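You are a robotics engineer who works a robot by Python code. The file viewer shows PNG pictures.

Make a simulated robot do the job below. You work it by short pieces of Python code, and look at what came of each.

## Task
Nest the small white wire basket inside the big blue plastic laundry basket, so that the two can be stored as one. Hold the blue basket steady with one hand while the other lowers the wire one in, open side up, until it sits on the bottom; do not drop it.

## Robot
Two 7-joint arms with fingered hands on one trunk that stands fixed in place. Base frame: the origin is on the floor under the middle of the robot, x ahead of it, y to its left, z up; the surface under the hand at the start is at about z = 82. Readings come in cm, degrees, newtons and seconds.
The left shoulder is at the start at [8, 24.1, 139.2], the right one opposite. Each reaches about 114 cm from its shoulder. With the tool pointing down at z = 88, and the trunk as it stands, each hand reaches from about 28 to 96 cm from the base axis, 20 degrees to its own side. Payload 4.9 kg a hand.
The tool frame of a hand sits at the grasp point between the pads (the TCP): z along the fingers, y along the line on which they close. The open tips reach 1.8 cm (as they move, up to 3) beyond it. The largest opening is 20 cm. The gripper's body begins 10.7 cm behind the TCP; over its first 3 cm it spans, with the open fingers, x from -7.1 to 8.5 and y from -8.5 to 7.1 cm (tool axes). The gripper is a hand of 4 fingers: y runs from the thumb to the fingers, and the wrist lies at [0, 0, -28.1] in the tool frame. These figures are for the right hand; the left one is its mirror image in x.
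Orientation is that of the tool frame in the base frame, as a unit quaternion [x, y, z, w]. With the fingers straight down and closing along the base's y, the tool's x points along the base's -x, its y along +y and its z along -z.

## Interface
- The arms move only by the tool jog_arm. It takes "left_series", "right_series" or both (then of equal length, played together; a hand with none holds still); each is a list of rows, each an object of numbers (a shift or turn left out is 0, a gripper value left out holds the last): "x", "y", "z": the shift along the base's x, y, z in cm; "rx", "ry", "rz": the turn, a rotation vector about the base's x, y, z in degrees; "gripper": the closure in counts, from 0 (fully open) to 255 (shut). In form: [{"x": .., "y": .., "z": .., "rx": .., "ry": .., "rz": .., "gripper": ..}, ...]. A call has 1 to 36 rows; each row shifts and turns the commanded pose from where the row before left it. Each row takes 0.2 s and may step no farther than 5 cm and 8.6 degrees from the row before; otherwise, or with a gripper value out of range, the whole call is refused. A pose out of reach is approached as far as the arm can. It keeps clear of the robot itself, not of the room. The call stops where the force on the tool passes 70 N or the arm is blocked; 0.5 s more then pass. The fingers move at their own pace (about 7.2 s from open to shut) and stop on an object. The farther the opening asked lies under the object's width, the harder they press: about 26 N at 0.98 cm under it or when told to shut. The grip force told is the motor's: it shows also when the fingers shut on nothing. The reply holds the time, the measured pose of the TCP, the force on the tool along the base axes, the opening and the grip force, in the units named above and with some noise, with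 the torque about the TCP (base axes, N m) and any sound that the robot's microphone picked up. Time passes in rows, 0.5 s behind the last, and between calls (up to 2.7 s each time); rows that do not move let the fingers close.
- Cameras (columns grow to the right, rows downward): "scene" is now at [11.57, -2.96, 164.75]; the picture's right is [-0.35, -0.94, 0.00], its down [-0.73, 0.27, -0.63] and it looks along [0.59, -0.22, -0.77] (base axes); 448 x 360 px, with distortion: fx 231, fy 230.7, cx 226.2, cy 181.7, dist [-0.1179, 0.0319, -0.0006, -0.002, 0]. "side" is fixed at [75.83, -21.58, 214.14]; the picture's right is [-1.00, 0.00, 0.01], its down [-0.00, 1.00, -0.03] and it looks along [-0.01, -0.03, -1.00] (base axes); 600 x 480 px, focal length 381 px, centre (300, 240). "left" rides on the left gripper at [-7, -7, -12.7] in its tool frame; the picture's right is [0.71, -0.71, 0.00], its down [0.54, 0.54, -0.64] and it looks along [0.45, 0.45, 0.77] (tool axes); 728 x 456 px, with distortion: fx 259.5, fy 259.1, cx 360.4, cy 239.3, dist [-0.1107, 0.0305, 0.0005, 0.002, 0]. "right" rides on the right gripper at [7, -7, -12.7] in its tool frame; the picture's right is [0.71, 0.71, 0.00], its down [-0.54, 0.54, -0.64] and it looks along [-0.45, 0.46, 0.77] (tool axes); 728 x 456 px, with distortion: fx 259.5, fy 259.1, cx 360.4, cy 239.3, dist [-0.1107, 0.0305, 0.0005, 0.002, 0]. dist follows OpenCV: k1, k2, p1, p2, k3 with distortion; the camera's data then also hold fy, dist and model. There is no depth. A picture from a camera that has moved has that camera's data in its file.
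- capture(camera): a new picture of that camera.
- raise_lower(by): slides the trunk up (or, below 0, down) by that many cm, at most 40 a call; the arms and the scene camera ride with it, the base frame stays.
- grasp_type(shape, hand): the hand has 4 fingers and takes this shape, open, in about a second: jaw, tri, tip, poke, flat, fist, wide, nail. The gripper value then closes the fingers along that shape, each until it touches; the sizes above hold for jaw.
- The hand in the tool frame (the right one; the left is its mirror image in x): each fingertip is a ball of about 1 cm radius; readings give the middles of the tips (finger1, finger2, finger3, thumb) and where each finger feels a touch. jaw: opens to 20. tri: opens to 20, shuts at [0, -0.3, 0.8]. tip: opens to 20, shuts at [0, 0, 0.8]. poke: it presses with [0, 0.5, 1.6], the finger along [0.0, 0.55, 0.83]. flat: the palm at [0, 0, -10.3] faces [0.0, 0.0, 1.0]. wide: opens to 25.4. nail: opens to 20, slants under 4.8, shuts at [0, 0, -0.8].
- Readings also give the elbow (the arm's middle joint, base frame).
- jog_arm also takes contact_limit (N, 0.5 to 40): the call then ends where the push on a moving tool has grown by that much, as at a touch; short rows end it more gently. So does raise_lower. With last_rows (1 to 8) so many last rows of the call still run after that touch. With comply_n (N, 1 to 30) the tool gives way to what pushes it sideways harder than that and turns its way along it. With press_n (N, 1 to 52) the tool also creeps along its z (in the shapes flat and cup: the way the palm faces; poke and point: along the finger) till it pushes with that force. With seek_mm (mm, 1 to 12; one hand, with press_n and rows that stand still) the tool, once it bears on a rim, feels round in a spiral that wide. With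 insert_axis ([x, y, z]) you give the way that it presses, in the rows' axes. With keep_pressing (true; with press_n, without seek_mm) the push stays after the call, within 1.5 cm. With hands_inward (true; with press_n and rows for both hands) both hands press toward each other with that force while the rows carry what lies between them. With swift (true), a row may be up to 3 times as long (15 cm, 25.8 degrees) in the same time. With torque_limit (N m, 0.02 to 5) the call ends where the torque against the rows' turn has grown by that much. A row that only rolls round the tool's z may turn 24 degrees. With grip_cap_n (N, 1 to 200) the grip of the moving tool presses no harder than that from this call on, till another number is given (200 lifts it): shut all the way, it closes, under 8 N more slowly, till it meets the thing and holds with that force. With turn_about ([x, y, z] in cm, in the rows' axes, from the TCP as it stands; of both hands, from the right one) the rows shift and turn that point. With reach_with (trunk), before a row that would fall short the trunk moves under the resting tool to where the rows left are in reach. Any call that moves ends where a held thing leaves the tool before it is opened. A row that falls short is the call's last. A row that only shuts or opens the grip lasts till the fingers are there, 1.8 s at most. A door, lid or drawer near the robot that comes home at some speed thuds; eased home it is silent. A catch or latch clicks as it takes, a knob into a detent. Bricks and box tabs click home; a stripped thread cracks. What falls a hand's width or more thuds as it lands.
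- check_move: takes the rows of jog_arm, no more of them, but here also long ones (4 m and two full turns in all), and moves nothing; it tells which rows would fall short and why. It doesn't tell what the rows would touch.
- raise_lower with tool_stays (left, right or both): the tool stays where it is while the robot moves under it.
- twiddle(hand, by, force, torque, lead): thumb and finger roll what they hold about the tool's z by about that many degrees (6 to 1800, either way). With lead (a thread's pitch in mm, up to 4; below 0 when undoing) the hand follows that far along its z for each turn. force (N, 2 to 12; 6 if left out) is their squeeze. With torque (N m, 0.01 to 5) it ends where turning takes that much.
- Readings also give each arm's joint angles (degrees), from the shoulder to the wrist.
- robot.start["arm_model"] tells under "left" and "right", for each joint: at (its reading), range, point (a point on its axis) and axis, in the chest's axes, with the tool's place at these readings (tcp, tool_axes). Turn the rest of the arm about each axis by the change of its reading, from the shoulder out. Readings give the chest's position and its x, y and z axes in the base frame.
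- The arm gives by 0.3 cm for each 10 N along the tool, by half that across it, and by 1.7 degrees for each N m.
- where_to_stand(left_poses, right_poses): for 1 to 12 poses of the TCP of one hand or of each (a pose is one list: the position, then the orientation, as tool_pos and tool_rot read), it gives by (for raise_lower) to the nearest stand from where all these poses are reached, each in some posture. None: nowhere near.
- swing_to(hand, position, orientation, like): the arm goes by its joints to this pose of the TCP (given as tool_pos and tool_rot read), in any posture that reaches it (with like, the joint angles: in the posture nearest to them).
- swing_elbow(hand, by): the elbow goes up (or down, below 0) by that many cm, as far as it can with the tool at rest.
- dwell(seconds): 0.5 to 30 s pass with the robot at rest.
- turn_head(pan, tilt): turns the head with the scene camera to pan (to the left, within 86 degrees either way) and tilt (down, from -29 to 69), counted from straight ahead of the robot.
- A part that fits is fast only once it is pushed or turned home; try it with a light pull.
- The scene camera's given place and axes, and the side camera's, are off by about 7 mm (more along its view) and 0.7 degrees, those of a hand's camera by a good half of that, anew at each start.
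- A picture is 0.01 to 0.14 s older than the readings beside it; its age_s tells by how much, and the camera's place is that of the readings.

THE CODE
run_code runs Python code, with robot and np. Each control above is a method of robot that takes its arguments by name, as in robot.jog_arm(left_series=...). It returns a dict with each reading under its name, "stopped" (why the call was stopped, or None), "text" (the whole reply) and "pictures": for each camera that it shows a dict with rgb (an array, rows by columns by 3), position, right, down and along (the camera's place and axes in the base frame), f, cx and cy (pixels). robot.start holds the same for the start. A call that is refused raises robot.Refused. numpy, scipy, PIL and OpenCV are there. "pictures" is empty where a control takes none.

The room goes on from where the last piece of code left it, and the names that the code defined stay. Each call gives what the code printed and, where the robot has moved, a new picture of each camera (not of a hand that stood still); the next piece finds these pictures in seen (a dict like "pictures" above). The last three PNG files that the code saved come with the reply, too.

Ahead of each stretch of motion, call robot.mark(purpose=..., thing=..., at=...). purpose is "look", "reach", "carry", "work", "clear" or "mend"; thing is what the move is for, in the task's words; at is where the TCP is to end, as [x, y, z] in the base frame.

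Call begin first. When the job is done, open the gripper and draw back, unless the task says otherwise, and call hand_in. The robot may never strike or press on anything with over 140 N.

Request:
begin()

```text
The code runs in /workdir/runs/start0.
clock: 0.0
left_tool_pos: [67.8, -2.79, 129.7]
left_tool_rot: [0.0, 1.0, 0.002, -0.001]
left_force: [-0.1, 0.0, -0.1]
left_ft_torque: [-0.01, 0.0, 0.0]
left_grip_width: 19.99
left_finger_force: 0.0
left_shape: jaw
left_fingertips: [[-11.0, 0.01, 0.77], [0.02, 11.04, 0.76], [10.97, 0.02, 0.72], [-0.12, -10.95, 0.75]]
left_joint angles: [18.7, 100.1, -76.9, 88.6, -80.2, 103.1, -17.8]
left_elbow: [50.66, 34.25, 147.69]
right_tool_pos: [60.89, -53.94, 131.27]
right_tool_rot: [0.001, 1.0, 0.0, 0.0]
right_force: [0.6, 0.3, -0.2]
right_ft_torque: [0.01, -0.02, 0.03]
right_grip_width: 19.98
right_finger_force: 0.2
right_shape: jaw
right_fingertips: [[10.93, 0.01, 0.74], [0.02, 10.95, 0.78], [-10.99, -0.04, 0.72], [-0.08, -11.03, 0.75]]
right_joint angles: [-18.0, 104.2, 77.2, 96.7, 74.4, 100.6, 8.3]
right_elbow: [50.18, -14.52, 151.1]
trunk travel left (down, up): [-41.0, 43.0]
chest position: [0.75, -0.09, 139.23]
chest axes: [[1.0, 0.0, -0.0055], [0.0, 1.0, 0.0006], [0.0055, -0.0006, 1.0]]
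head pan, tilt: [-20.4, 50.4]
at 0 s; pictures: scene, right, left, side
```

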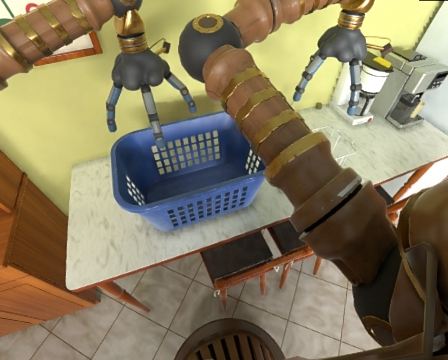

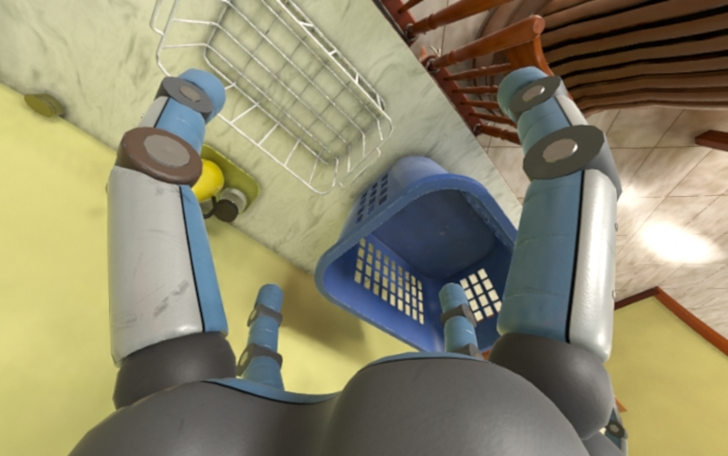

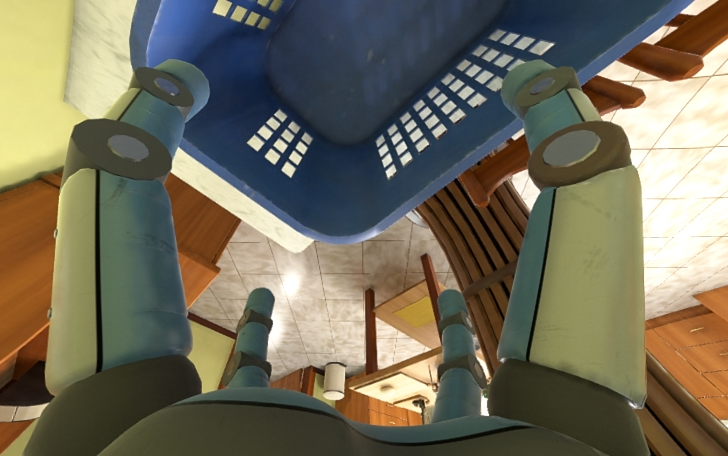

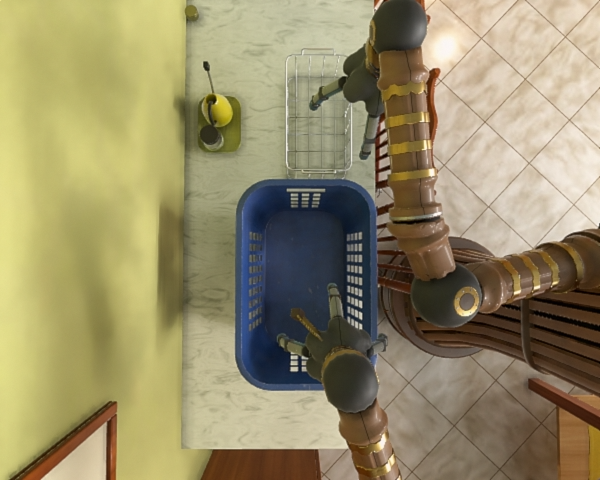

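```python
from PIL import Image
import cv2, json
S=robot.start
print(S.keys())
for k,p in S['pictures'].items():
    print(k,{a:b for a,b in p.items() if a!='rgb'})
print(S['arm_model'])
def crop(p,box,s,name):
    im=Image.fromarray(np.asarray(p['rgb']).astype(np.uint8)).crop(box)
    im=im.resize((int(im.width*s),int(im.height*s)),Image.LANCZOS); im.save(name)
P0=S['pictures']
crop(P0['side'],(260,30,400,200),7,'a.png')
crop(P0['side'],(220,160,400,410),5,'b.png')
crop(P0['right'],(100,0,440,230),4,'c.png')
```

```text
dict_keys(['stopped', 'text', 'clock', 'left_tool_pos', 'left_tool_rot', 'left_force', 'left_ft_torque', 'left_grip_width', 'left_finger_force', 'left_shape', 'left_fingertips', 'left_joint angles', 'left_elbow', 'right_tool_pos', 'right_tool_rot', 'right_force', 'right_ft_torque', 'right_grip_width', 'right_finger_force', 'right_shape', 'right_fingertips', 'right_joint angles', 'right_elbow', 'trunk travel left (down, up)', 'chest position', 'chest axes', 'head pan, tilt', 'pictures', 'arm_model'])
scene {'position': array([ 11.57,  -2.96, 164.75]), 'right': array([-0.3484, -0.9373,  0.0013]), 'down': array([-0.7258,  0.2689, -0.6332]), 'along': array([ 0.5932, -0.2216, -0.774 ]), 'f': 231.0, 'cx': 226.2, 'cy': 181.7, 'fy': 230.7, 'dist': array([-0.1179,  0.0319, -0.0006, -0.002 ,  0.    ]), 'model': 'radial', 'age_s': 0.078}
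right {'position': array([ 54.01, -61.1 , 143.93]), 'right': array([-0.7074,  0.7068,  0.0018]), 'down': array([0.5423, 0.541 , 0.6428]), 'along': array([ 0.4534,  0.4557, -0.766 ]), 'f': 259.5, 'cx': 360.4, 'cy': 239.3, 'fy': 259.1, 'dist': array([-0.1107,  0.0305,  0.0005,  0.002 ,  0.    ]), 'model': 'radial', 'age_s': 0.085}
left {'position': array([ 74.64,  -9.47, 142.4 ]), 'right': array([-7.077e-01, -7.065e-01,  3.000e-04]), 'down': array([-0.5404,  0.5416,  0.6439]), 'along': array([-0.4551,  0.4554, -0.7652]), 'f': 259.5, 'cx': 360.4, 'cy': 239.3, 'fy': 259.1, 'dist': array([-0.1107,  0.0305,  0.0005,  0.002 ,  0.    ]), 'model': 'radial', 'age_s': 0.09}
side {'position': array([ 75.83, -21.58, 214.14]), 'right': array([-1.   ,  0.   ,  0.008]), 'down': array([-2.000e-04,  9.995e-01, -3.090e-02]), 'along': array([-0.008 , -0.0309, -0.9995]), 'f': 381.0, 'cx': 300.0, 'cy': 240.0, 'age_s': 0.087}
{'left': {'at': [18.71, 100.11, -76.87, 88.62, -80.19, 103.13, -17.82], 'range': [[-107.0, 107.0], [-66.0, 124.0], [-147.0, 147.0], [2.0, 147.0], [-164.0, 164.0], [-115.0, 115.0], [-172.0, 172.0]], 'point': [[7.17, 24.19, 11.07], [7.23, 24.18, 0.04], [19.73, 28.42, 2.46], [50.02, 34.44, 9.05], [57.75, 23.59, 12.81], [66.06, -2.43, 19.27], [66.13, -2.43, 12.27]], 'axis': [[-0.0055, 0.0006, 1.0], [0.3208, -0.9471, 0.0024], [-0.9314, -0.3159, -0.1805], [0.2401, -0.161, -0.9573], [-0.2958, 0.9271, -0.2301], [0.952, 0.306, 0.0094], [-0.0099, 0.0001, 1.0]], 'slides': [False, False, False, False, False, False, False], 'tcp': [66.34, -2.43, -8.8], 'tool_axes': [[-1.0, -0.0001, -0.0099], [-0.0001, 1.0, -0.0001], [0.0099, -0.0001, -1.0]]}, 'right': {'at': [-18.02, 104.19, 77.21, 96.72, 74.42, 100.6, 8.25], 'range': [[-107.0, 107.0], [-66.0, 124.0], [-147.0, 147.0], [2.0, 147.0], [-164.0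, 164.0], [-115.0, 115.0], [-172.0, 172.0]], 'point': [[7.17, -24.0, 11.1], [7.23, -24.01, 0.07], [19.58, -19.98, 3.42], [49.43, -14.5, 12.15], [55.18, -26.57, 15.74], [59.09, -53.87, 20.95], [59.17, -53.87, 13.95]], 'axis': [[0.0055, -0.0006, -1.0], [0.3093, -0.951, 0.0023], [0.9206, 0.3, 0.25], [0.301, -0.1372, -0.9437], [0.1394, -0.9726, 0.1859], [0.9896, 0.1438, 0.01], [0.0102, -0.0005, -0.9999]], 'slides': [False, False, False, False, False, False, False], 'tcp': [59.38, -53.88, -7.12], 'tool_axes': [[-0.9999, -0.0003, -0.0102], [-0.0003, 1.0, -0.0005], [0.0102, -0.0005, -0.9999]]}}
at 0 s; pictures: a.png, b.png, c.png
```

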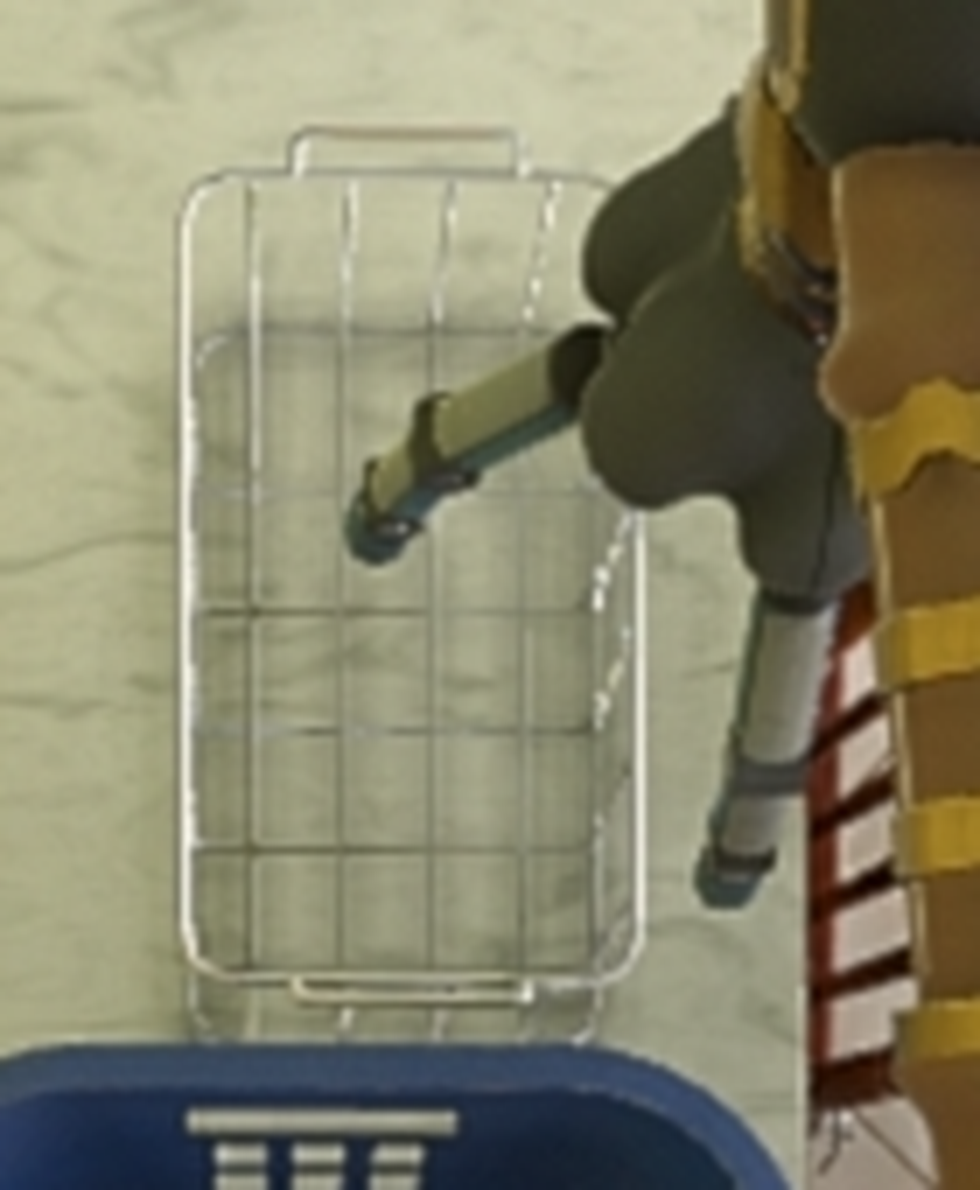

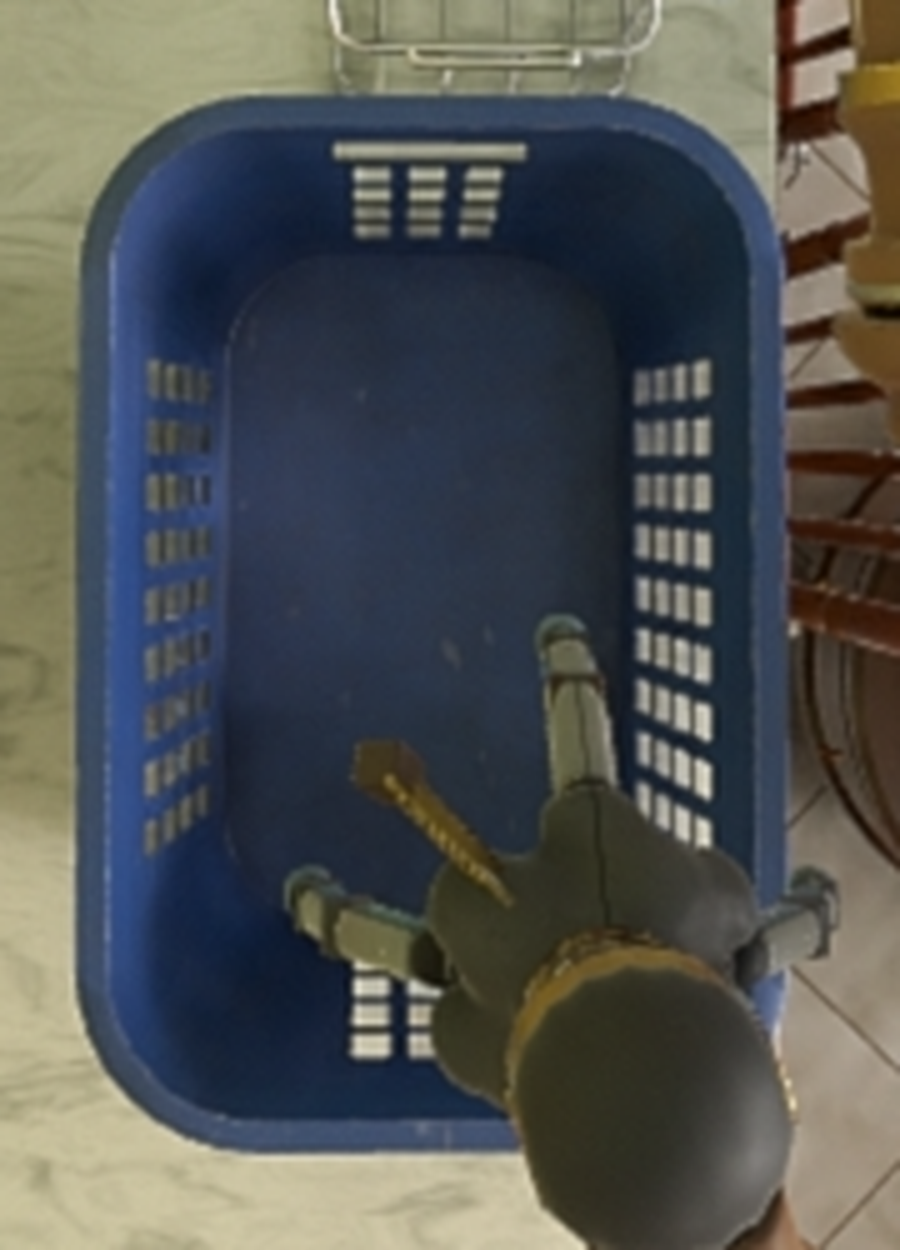

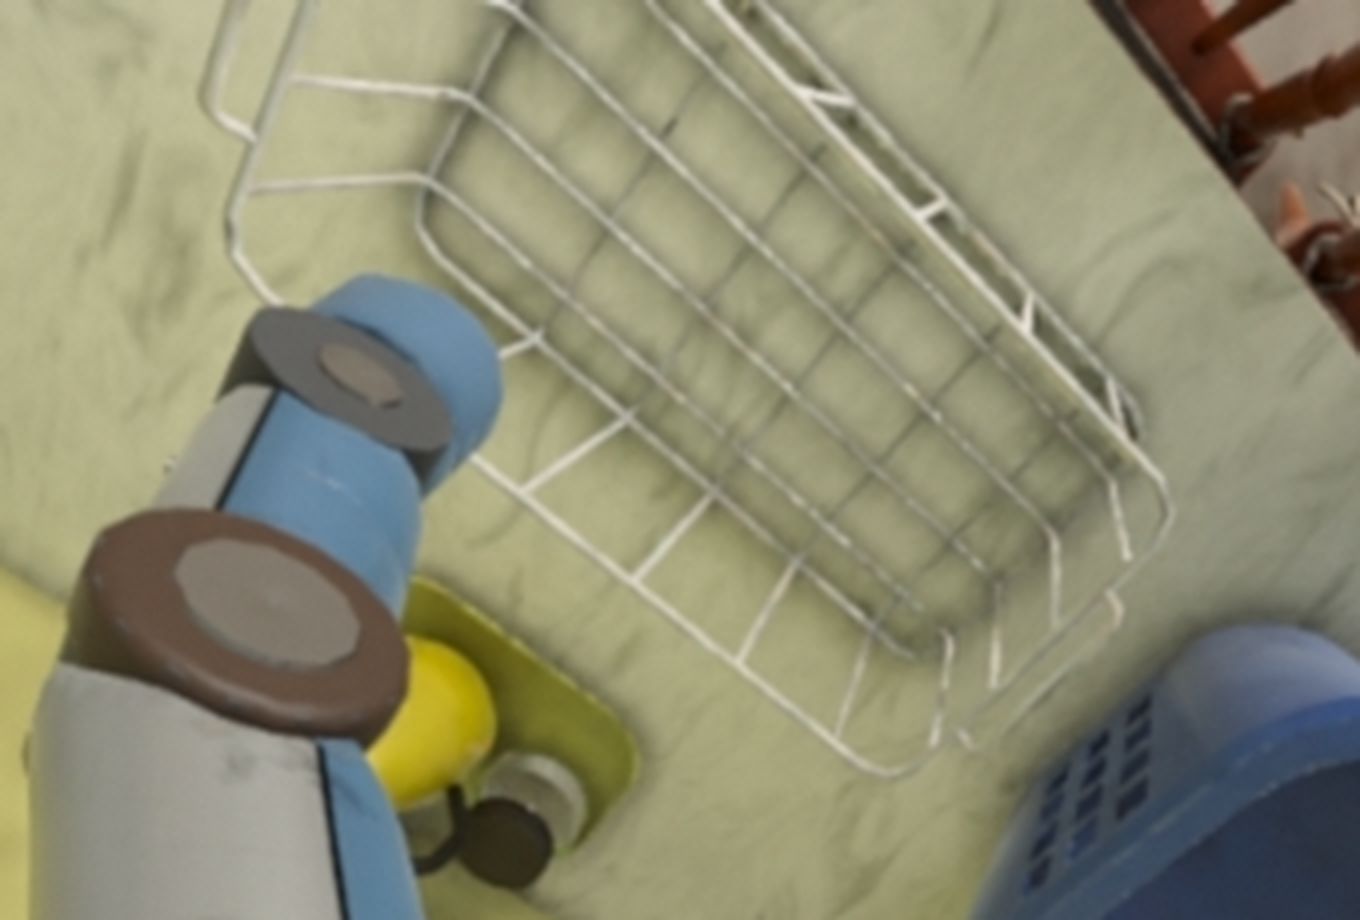

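```python
def K(p): return np.array([[p['f'],0,p['cx']],[0,p.get('fy',p['f']),p['cy']],[0,0,1.]])
def Rm(p): return np.array([p['right'],p['down'],p['along']])
def ray(p,uv):
    d=np.array(p.get('dist',np.zeros(5)),float)
    n=cv2.undistortPointsIter(np.array([[uv]],float),K(p),d,None,None,(3,100,1e-9))[0,0]
    v=Rm(p).T@np.array([n[0],n[1],1]); return np.array(p['position'],float),v/np.linalg.norm(v)
def proj(p,X):
    X=np.atleast_2d(X).astype(float); c=(X-p['position'])@Rm(p).T
    d=np.array(p.get('dist',np.zeros(5)),float)
    return cv2.projectPoints(c,np.zeros(3),np.zeros(3),K(p),d)[0][:,0]
def onz(p,uv,z):
    o,v=ray(p,uv); return o+v*(z-o[2])/v[2]
def tri(*obs):
    A=np.zeros((3,3));b=np.zeros(3);rs=[ray(p,uv) for p,uv in obs]
    for o,v in rs:
        M=np.eye(3)-np.outer(v,v);A+=M;b+=M@o
    X=np.linalg.solve(A,b)
    return X.round(1),[round(float(np.linalg.norm(np.cross(X-o,v))),2) for o,v in rs]
np.set_printoptions(suppress=True,precision=2)
sa=lambda u,v:(260+u/7-.5,30+v/7-.5); rc=lambda u,v:(100+u/4-.5,v/4-.5)
for n,a,b in [('h+ far',(298,982),(960,728)),('h+ near',(527,982),(1110,592)),('h- far',(298,175),(253,137)),('w1',(250,178),(243,190)),('w2',(352,176),(290,78)),('b1',(255,328),(428,180)),('b2',(345,328),(470,97)),('h- top',(305,135),(210,108))]:
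    print(n,tri((P0['side'],sa(*a)),(P0['right'],rc(*b))))
crop(P0['scene'],(90,90,370,260),5,'a.png')
crop(P0['left'],(100,0,728,270),2.5,'b.png')
crop(P0['right'],(300,140,540,370),5,'c.png')
```

```text
h+ far (array([ 74.2, -46.9,  96.9]), [0.1, 0.1])
h+ near (array([ 64.1, -46.8,  97.3]), [0.12, 0.12])
h- far (array([ 74.2, -83.1,  97.1]), [0.06, 0.06])
w1 (array([ 76.4, -83. ,  96.8]), [0.13, 0.13])
w2 (array([ 71.8, -83.1,  96.5]), [0.24, 0.24])
b1 (array([ 76.1, -82.6,  82.8]), [0.21, 0.21])
b2 (array([ 71.6, -82.7,  82.7]), [0.23, 0.23])
h- top (array([ 73.9, -84. ,  98.4]), [0.18, 0.18])
at 0 s; pictures: a.png, b.png, c.png
```

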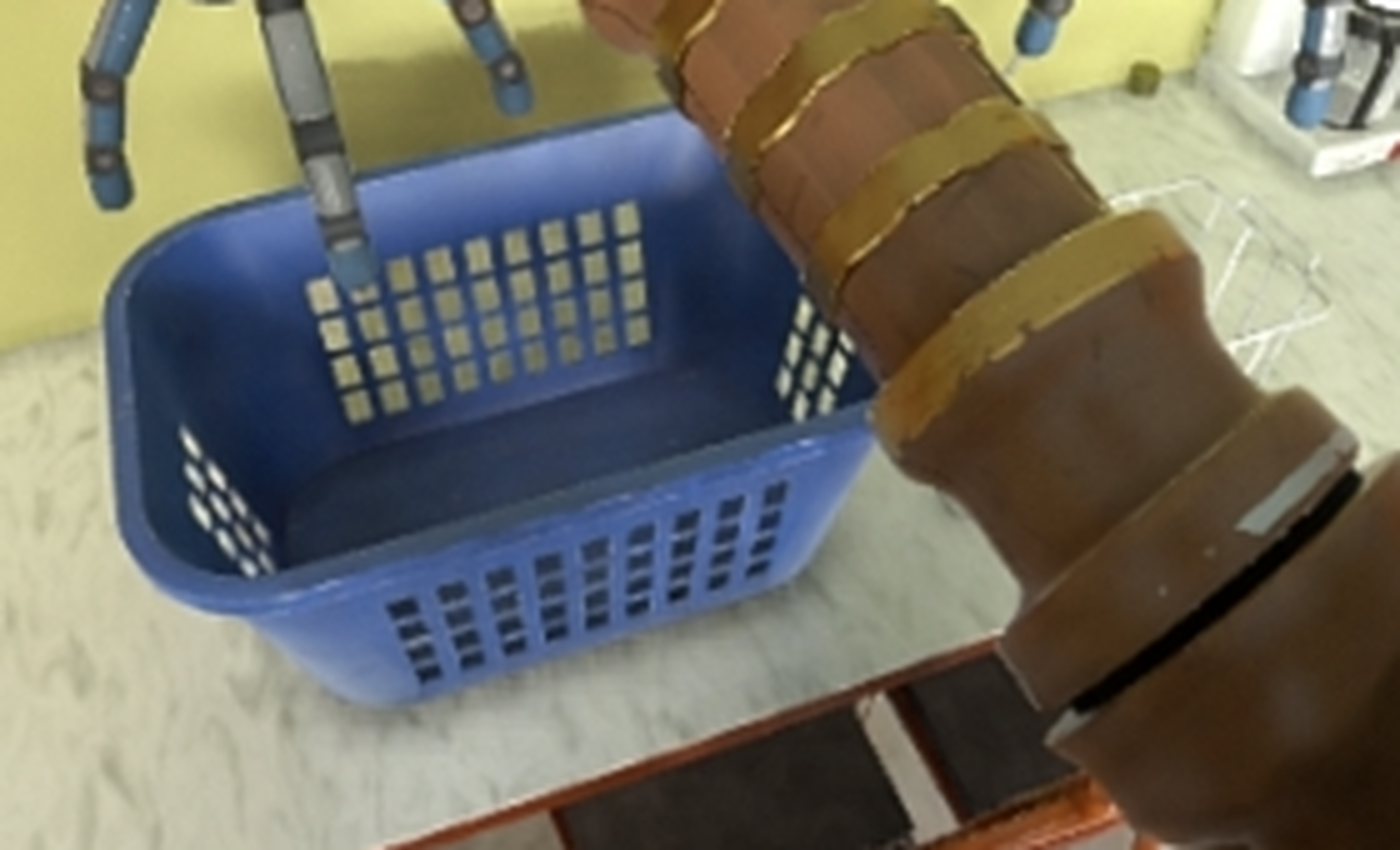

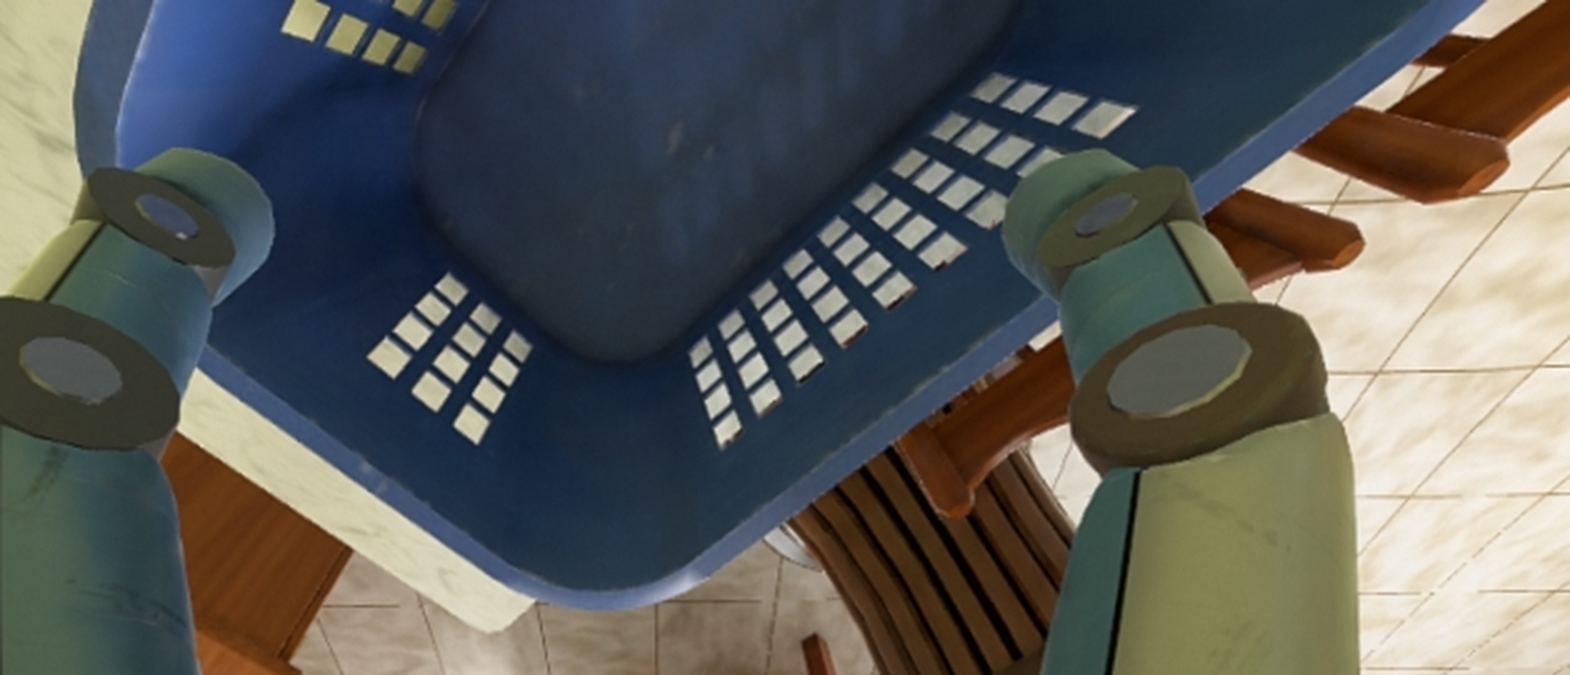

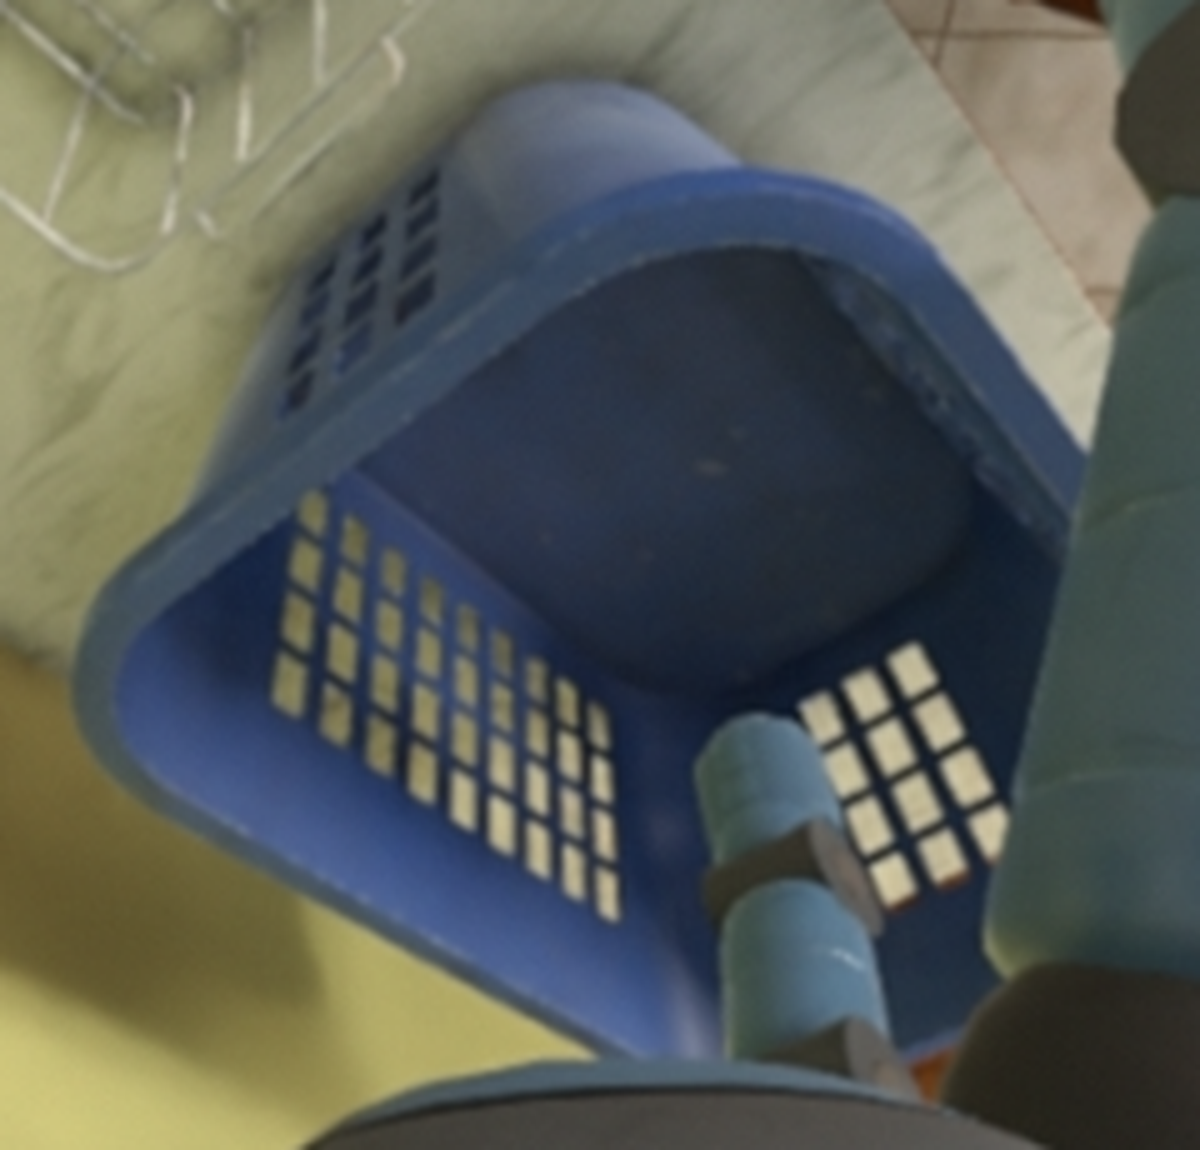

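```python
sb=lambda u,v:(220+u/5-.5,160+v/5-.5)
sc=lambda u,v:(90+u/5-.5,90+v/5-.5)
lb=lambda u,v:(100+u/2.5-.5,v/2.5-.5)
r2=lambda u,v:(300+u/5-.5,140+v/5-.5)
print('floor mark',tri((P0['side'],sb(452,652)),(P0['left'],lb(675,135)),(P0['right'],r2(710,466))))
print('floor mark',tri((P0['left'],lb(675,135)),(P0['right'],r2(710,466))))
print('rim mark',tri((P0['side'],sb(424,1131)),(P0['left'],lb(366,467))))
from scipy.optimize import least_squares
def sd(X,cx,cy,a,b,r,th):
    c,s=np.cos(th),np.sin(th);d=X[:2]-[cx,cy];q=np.abs([c*d[0]+s*d[1],-s*d[0]+c*d[1]])-[a-r,b-r]
    return np.linalg.norm(np.maximum(q,0))+min(max(q),0)-r
inner=[('side',sb(*x)) for x in [(110,300),(109,600),(108,950),(300,1119),(480,1120),(752,300),(754,600),(755,850),(300,127),(550,128),(150,172),(710,172),(150,1075)]]+\
 [('left',lb(*x)) for x in [(300,413),(450,528),(610,594),(800,478),(1000,325),(1300,118),(1420,25),(140,25),(117,140)]]+\
 [('right',r2(*x)) for x in [(400,430),(250,540),(720,246),(113,695),(250,835),(500,975)]]+\
 [('scene',sc(*x)) for x in [(450,165),(600,127),(133,400),(135,290),(250,578),(500,515),(750,437)]]
f=least_squares(lambda q:[sd(onz(P0[c],uv,q[6]),*q[:6]) for c,uv in inner],[73,-12,17,26,8,0,112])
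print(f.x,f.fun)
zr=f.x[6]
for x in [(78,600),(786,600),(400,96),(400,1152)]: print('outer',onz(P0['side'],sb(*x),zr))
for x in [(228,600),(622,600),(420,256)]: print('floor',onz(P0['side'],sb(*x),82.5))
for x in [(415,150),(490,290),(620,362),(800,215),(990,50),(470,30)]: print('floorL',onz(P0['left'],lb(*x),82.5))
for x in [(186,300),(187,900),(640,550),(640,900),(400,175),(400,981)]: print('wire rim',onz(P0['side'],sa(*x),97))
for x in [(195,600),(597,800),(400,328),(400,492),(400,611),(400,731),(400,850),(400,968)]: print('wire bottom',onz(P0['side'],sa(*x),82.6))
for x in [(525,493),(637,583),(738,664),(836,738),(797,92),(920,215),(1025,330),(1125,440)]: print('wire rim R',onz(P0['right'],rc(*x),97))
for x in [(540,337),(632,415),(716,490),(800,560),(850,102),(943,205),(1032,297),(1108,380)]: print('wire bot R',onz(P0['right'],rc(*x),82.6))
```

```text
floor mark (array([71.2, -8.5, 82. ]), [0.12, 0.08, 0.1])
floor mark (array([71.2, -8.5, 82. ]), [0.06, 0.06])
rim mark (array([ 73.9,  14.8, 109.4]), [0.05, 0.05])
[ 73.   -12.74  18.03  27.22   7.87  -0.01 108.59] [ 0.44  0.18 -0.13  0.05 -0.01 -0.84 -0.58 -0.41  0.11  0.27  0.33 -0.44
 -0.13  0.58  0.93  0.48  0.12 -0.04  0.68  0.61  0.43  0.16  0.02  0.07
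 -0.45 -0.07  0.13 -0.24 -0.96 -0.06 -0.66 -1.2   0.24  0.55 -0.18]
outer [ 92.89 -13.94 108.59]
outer [ 53.76 -13.91 108.59]
outer [ 75.12 -41.93 108.59]
outer [ 75.12  16.22 108.59]
floor [ 86.79 -12.04  82.5 ]
floor [ 59.64 -12.02  82.5 ]
floor [ 73.56 -35.81  82.5 ]
floorL [85.44  6.45 82.5 ]
floorL [74.39 11.03 82.5 ]
floorL [61.66  7.78 82.5 ]
floorL [ 59.84 -11.93  82.5 ]
floorL [ 59.08 -29.2   82.5 ]
floorL [86.85 -2.81 82.5 ]
wire rim [ 79.23 -77.49  97.  ]
wire rim [ 79.16 -50.58  97.  ]
wire rim [ 59.04 -66.29  97.  ]
wire rim [ 59.1  -50.61  97.  ]
wire rim [ 69.69 -83.18  97.  ]
wire rim [ 69.74 -46.99  97.  ]
wire bottom [ 79.19 -69.2   82.6 ]
wire bottom [ 59.17 -59.19  82.6 ]
wire bottom [ 68.95 -82.98  82.6 ]
wire bottom [ 68.96 -74.68  82.6 ]
wire bottom [ 68.97 -68.67  82.6 ]
wire bottom [ 68.97 -62.64  82.6 ]
wire bottom [ 68.98 -56.66  82.6 ]
wire bottom [ 68.99 -50.76  82.6 ]
wire rim R [ 78.94 -68.69  97.  ]
wire rim R [ 79.   -62.69  97.  ]
wire rim R [ 79.04 -56.87  97.  ]
wire rim R [ 78.87 -50.94  97.  ]
wire rim R [ 59.06 -68.67  97.  ]
wire rim R [ 58.9  -62.83  97.  ]
wire rim R [ 58.98 -57.11  97.  ]
wire rim R [ 59.02 -51.12  97.  ]
wire bot R [ 78.61 -74.56  82.6 ]
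wire bot R [ 78.59 -68.65  82.6 ]
wire bot R [ 78.74 -62.81  82.6 ]
wire bot R [ 78.64 -56.77  82.6 ]
wire bot R [ 59.18 -68.91  82.6 ]
wire bot R [ 59.27 -62.83  82.6 ]
wire bot R [ 59.12 -56.74  82.6 ]
wire bot R [ 59.1 -51.   82.6]
at 0 s; pictures: none, as the robot has not moved
```

```python
from scipy.spatial.transform import Rotation as Rot
from scipy.interpolate import BSpline
DOWN=Rot.from_quat([0,1,0,0])
cmd={h:[np.array(S[h+'_tool_pos'],float),Rot.from_quat(S[h+'_tool_rot'])] for h in('left','right')}
def path(h,ctrl,R1=None,n=15,grip=None,rot_end=1.0,ease=True):
    p0,R0=cmd[h]; C=np.array([p0]+[np.array(c,float) for c in ctrl]); k=min(2,len(C)-1)
    t=np.r_[[0]*k,np.linspace(0,1,len(C)-k+1),[1]*k]; D=BSpline(t,C,k)(np.linspace(0,1,600))
    L=np.r_[0,np.cumsum(np.linalg.norm(np.diff(D,axis=0),axis=1))]
    u=np.linspace(0,1,n+1); e=(lambda u:u*u*(3-2*u)) if ease else (lambda u:u)
    P=np.c_[[np.interp(e(u)*L[-1],L,D[:,i]) for i in range(3)]].T
    rv=np.zeros(3) if R1 is None else (R1*R0.inv()).as_rotvec(degrees=True)
    w=e(np.clip(u/rot_end,0,1)); rows=[]
    for i in range(n):
        r=dict(zip(['x','y','z','rx','ry','rz'],map(float,np.r_[P[i+1]-P[i],rv*(w[i+1]-w[i])])))
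        if grip is not None:r['gripper']=grip
        rows.append(r)
    return rows
def go(h,rows,**kw):
    r=robot.jog_arm(**{h+'_series':rows},**kw)
    if r['stopped']: cmd[h]=[np.array(r[h+'_tool_pos'],float),Rot.from_quat(r[h+'_tool_rot'])]
    else:
        for q in rows:
            cmd[h]=[cmd[h][0]+[q.get(a,0) for a in 'xyz'],Rot.from_rotvec([q.get(a,0) for a in('rx','ry','rz')],degrees=True)*cmd[h][1]]
    print(r['text']); return r
RL=Rot.from_euler('x',-8,degrees=True)*Rot.from_euler('z',45,degrees=True)*DOWN
print(RL.as_matrix())
rowsL=path('left',[[73.2,17.8,127],[73.2,16.3,116]],RL,18,125)
print(robot.check_move(left_series=rowsL+[{'y':-.5,'z':-3.7}]*2)['text'])
for a in(90,-90):
    print(a,robot.check_move(right_series=[{'x':8.2,'y':-11,'z':-20,'rz':a},{'z':-15},{'z':32},{'x':4,'y':52},{'z':-32}])['text'])
```

```text
[[-0.71 -0.71  0.  ]
 [-0.7   0.7  -0.14]
 [ 0.1  -0.1  -0.99]]
every row is in reach
left fingertips at the last pose, as now bent (base frame): [[80.8, 23.2, 106.8], [65.3, 23.2, 106.7], [65.2, 7.8, 108.9], [80.8, 7.8, 108.9]]
90 right hand would fall short: row 4, 5 (row 4: the arm would meet the robot's body; short by 3.6 cm and 0.0 degrees; another posture of the arm reaches the last pose; with reach_with the robot looks for a place from which the rows are in reach)
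right fingertips at the last pose, as now bent (base frame): [[72.9, -23.9, 95.6], [62.0, -13.0, 95.6], [72.9, -2.1, 95.6], [83.9, -13.0, 95.6]]
-90 right hand would fall short: row 4, 5 (row 4: the arm would meet the other arm; short by 5.7 cm and 0.0 degrees; another posture of the arm reaches the last pose; with reach_with the robot looks for a place from which the rows are in reach)
right fingertips at the last pose, as now bent (base frame): [[72.9, -2.1, 95.6], [83.8, -13.0, 95.6], [72.9, -23.9, 95.6], [61.9, -13.0, 95.6]]
at 0 s; pictures: scene, side
```

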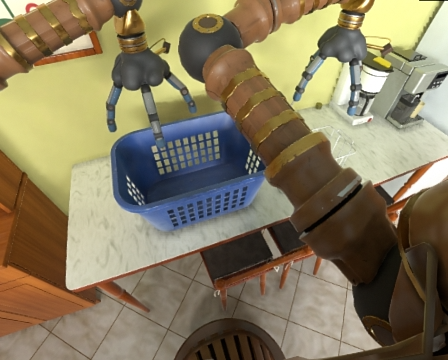

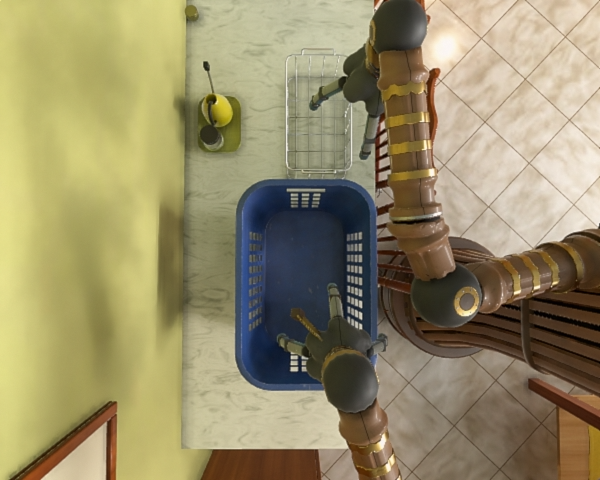

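```python
robot.mark(purpose='reach',thing='big blue plastic laundry basket',at=[73.2,15.3,108.5])
r=go('left',rowsL)
for a in(90,-90):
    print(a,robot.check_move(right_series=[{'x':8.2,'y':-11,'z':-20,'rz':a},{'z':-15},{'z':32},{'x':4,'y':51.5},{'z':-32}])['text'])
```

```text
clock: 4.8
left_tool_pos: [73.09, 16.54, 116.0]
left_tool_rot: [-0.381, 0.922, -0.065, -0.026]
left_force: [-0.3, 0.4, 0.5]
left_ft_torque: [-0.02, 0.03, 0.0]
left_grip_width: 10.1
left_finger_force: 0.0
left_shape: jaw
left_fingertips: [[-6.02, 0.02, 0.78], [-0.03, 6.01, 0.78], [6.04, -0.01, 0.79], [-0.05, -6.0, 0.75]]
left_joint angles: [41.6, 92.1, -85.7, 94.4, -83.1, 87.6, 7.8]
left_elbow: [44.04, 50.75, 141.46]
right_tool_pos: [60.84, -54.02, 131.35]
right_tool_rot: [0.001, 1.0, 0.0, -0.001]
right_force: [0.0, 0.1, 0.1]
right_ft_torque: [0.01, -0.02, -0.04]
right_grip_width: 19.98
right_finger_force: 0.1
right_shape: jaw
right_fingertips: [[10.93, 0.01, 0.74], [0.02, 10.95, 0.78], [-10.99, -0.04, 0.72], [-0.08, -11.03, 0.75]]
right_joint angles: [-18.0, 104.2, 77.2, 96.6, 74.4, 100.7, 8.3]
right_elbow: [50.18, -14.52, 151.1]
left joints allow a turn about the tool's z of: [180.0, -180.0]
trunk travel left (down, up): [-41.0, 43.0]
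chest position: [0.79, -0.0, 139.04]
chest axes: [[1.0, 0.0, -0.0054], [0.0, 1.0, -0.0003], [0.0054, 0.0003, 1.0]]
head pan, tilt: [-20.4, 50.4]
90 every row is in reach
right fingertips at the last pose, as now bent (base frame): [[72.9, -24.4, 95.6], [62.0, -13.5, 95.6], [72.9, -2.6, 95.6], [83.9, -13.5, 95.6]]
-90 every row is in reach
right fingertips at the last pose, as now bent (base frame): [[72.9, -2.6, 95.6], [83.8, -13.5, 95.6], [72.9, -24.4, 95.6], [61.9, -13.5, 95.6]]
at 5 s; pictures: scene, left, side
```

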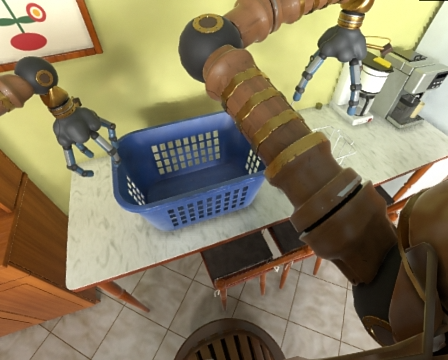

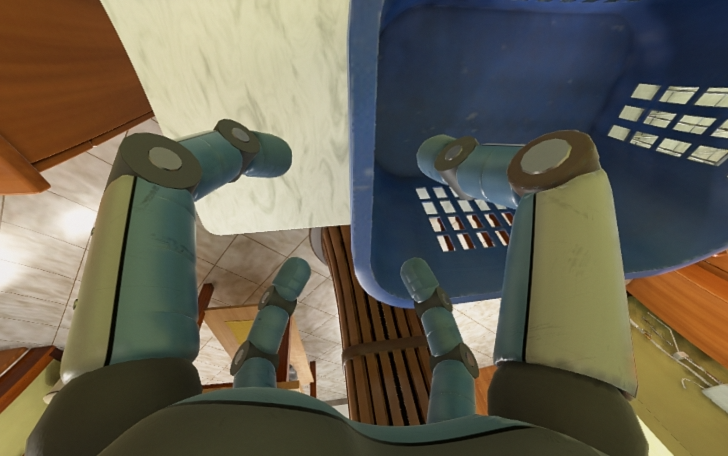

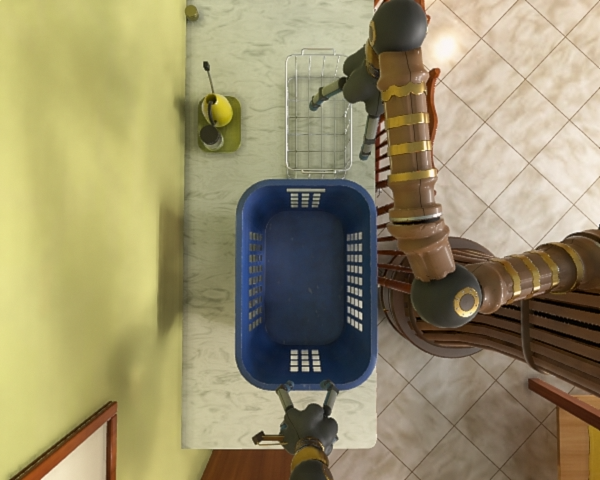

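```python
P1=dict(seen)
crop(P1['left'],(300,0,480,320),4,'a.png')
crop(P1['scene'],(40,90,200,240),6,'b.png')
for uv in [(351,60),(379,60),(353,150),(375,150),(355,230),(371,230)]: print(uv,onz(P1['left'],uv,109.3))
for uv in [(300,413),(450,528),(290,430),(440,538)]: print(uv,onz(P0['left'],lb(*uv),109.3))
print(tri((P0['left'],lb(366,467)),(P1['left'],(370,172))))
Rl=Rot.from_quat(r['left_tool_rot']); print(proj(P1['left'],Rl.apply(r['left_fingertips'])+r['left_tool_pos']))
```

```text
(351, 60) [ 81.55  16.33 109.3 ]
(379, 60) [ 81.53  14.52 109.3 ]
(353, 150) [ 75.53  16.3  109.3 ]
(375, 150) [ 75.44  14.59 109.3 ]
(355, 230) [ 67.77  16.25 109.3 ]
(371, 230) [ 67.6   14.72 109.3 ]
(300, 413) [ 78.43  14.47 109.3 ]
(450, 528) [ 67.89  14.97 109.3 ]
(290, 430) [ 78.39  15.84 109.3 ]
(440, 538) [ 67.92  16.05 109.3 ]
(array([ 73.8,  14.9, 109.4]), [0.14, 0.14])
[[284.4  158.4 ]
 [305.03 266.67]
 [419.05 267.11]
 [440.05 157.97]]
at 5 s; pictures: a.png, b.png
```

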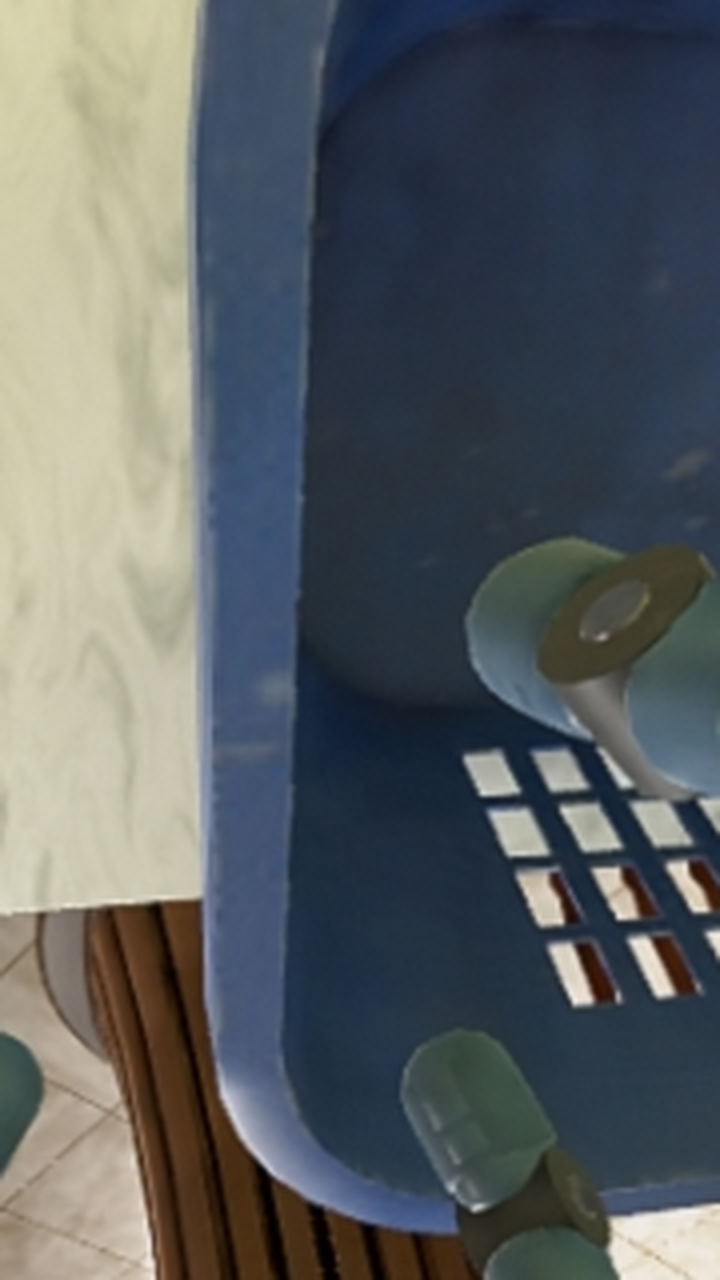

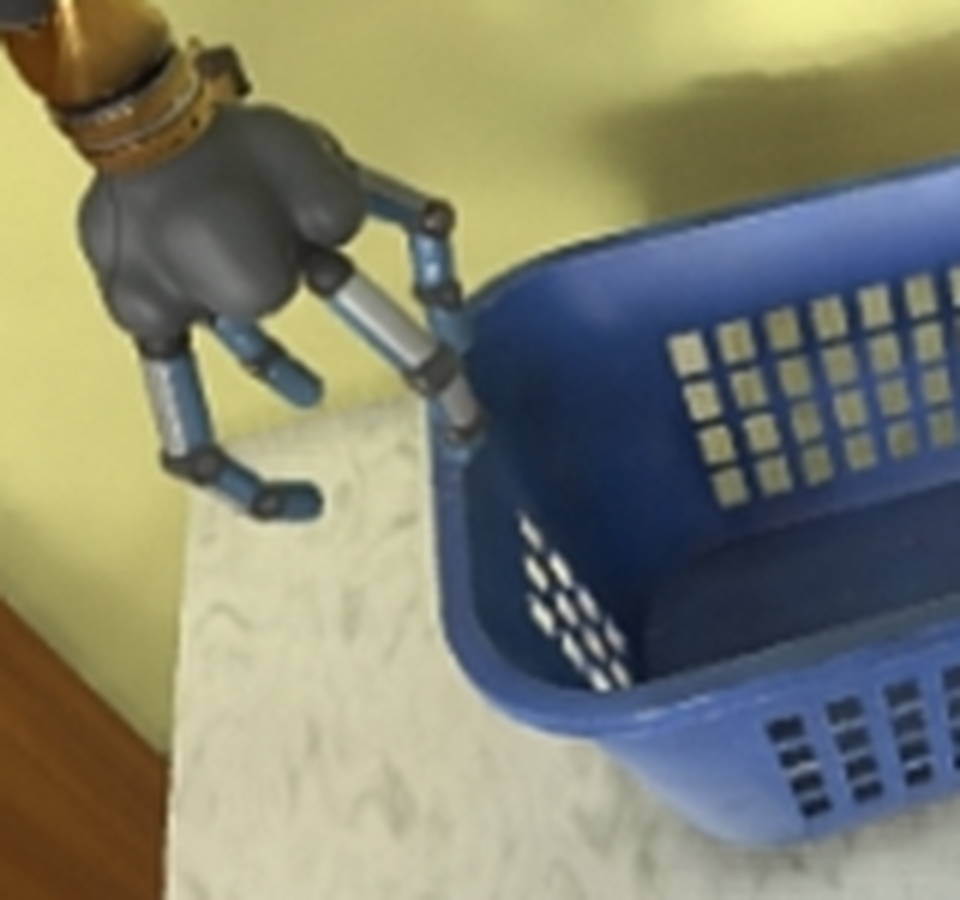

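```python
robot.mark(purpose='reach',thing='big blue plastic laundry basket',at=[73.1,14.3,105.6])
rows=path('left',[cmd['left'][0]+[0,-2.2,-10.4]],None,9)
for q in rows[5:]: q['gripper']=255
r=go('left',rows+[{'gripper':255}]*2,grip_cap_n=14)
```

```text
clock: 7.5
left_tool_pos: [72.82, 14.47, 105.64]
left_tool_rot: [-0.379, 0.923, -0.063, -0.026]
left_force: [0.5, -0.3, 0.1]
left_mean force: [0.01, -0.09, -0.14]
left_ft_torque: [0.0, 0.0, 0.01]
left_grip_width: 5.72
left_finger_force: 0.0
left_shape: jaw
left_fingertips: [[-3.91, -0.08, 0.82], [-0.01, 3.81, 0.81], [3.94, 0.0, 0.78], [0.03, -3.74, 0.83]]
left_joint angles: [39.8, 85.3, -91.9, 94.2, -90.5, 81.8, 8.9]
left_elbow: [44.75, 49.4, 135.55]
right_tool_pos: [60.85, -54.03, 131.35]
right_tool_rot: [0.001, 1.0, 0.0, -0.001]
right_force: [-0.8, 0.0, -0.3]
right_mean force: [-0.2, 0.13, -0.13]
right_ft_torque: [-0.01, -0.02, -0.01]
right_grip_width: 19.98
right_finger_force: 0.0
right_shape: jaw
right_fingertips: [[10.93, 0.01, 0.74], [0.02, 10.95, 0.78], [-10.99, -0.04, 0.72], [-0.08, -11.03, 0.75]]
right_joint angles: [-18.0, 104.4, 77.4, 96.6, 74.2, 100.5, 8.4]
right_elbow: [50.11, -14.48, 151.28]
left joints allow a turn about the tool's z of: [180.0, -160.0]
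trunk travel left (down, up): [-41.0, 43.0]
chest position: [0.8, -0.01, 139.04]
chest axes: [[1.0, 0.0, -0.0055], [0.0, 1.0, -0.0003], [0.0055, 0.0003, 1.0]]
head pan, tilt: [-20.4, 50.4]
at 8 s; pictures: scene, left, side
```

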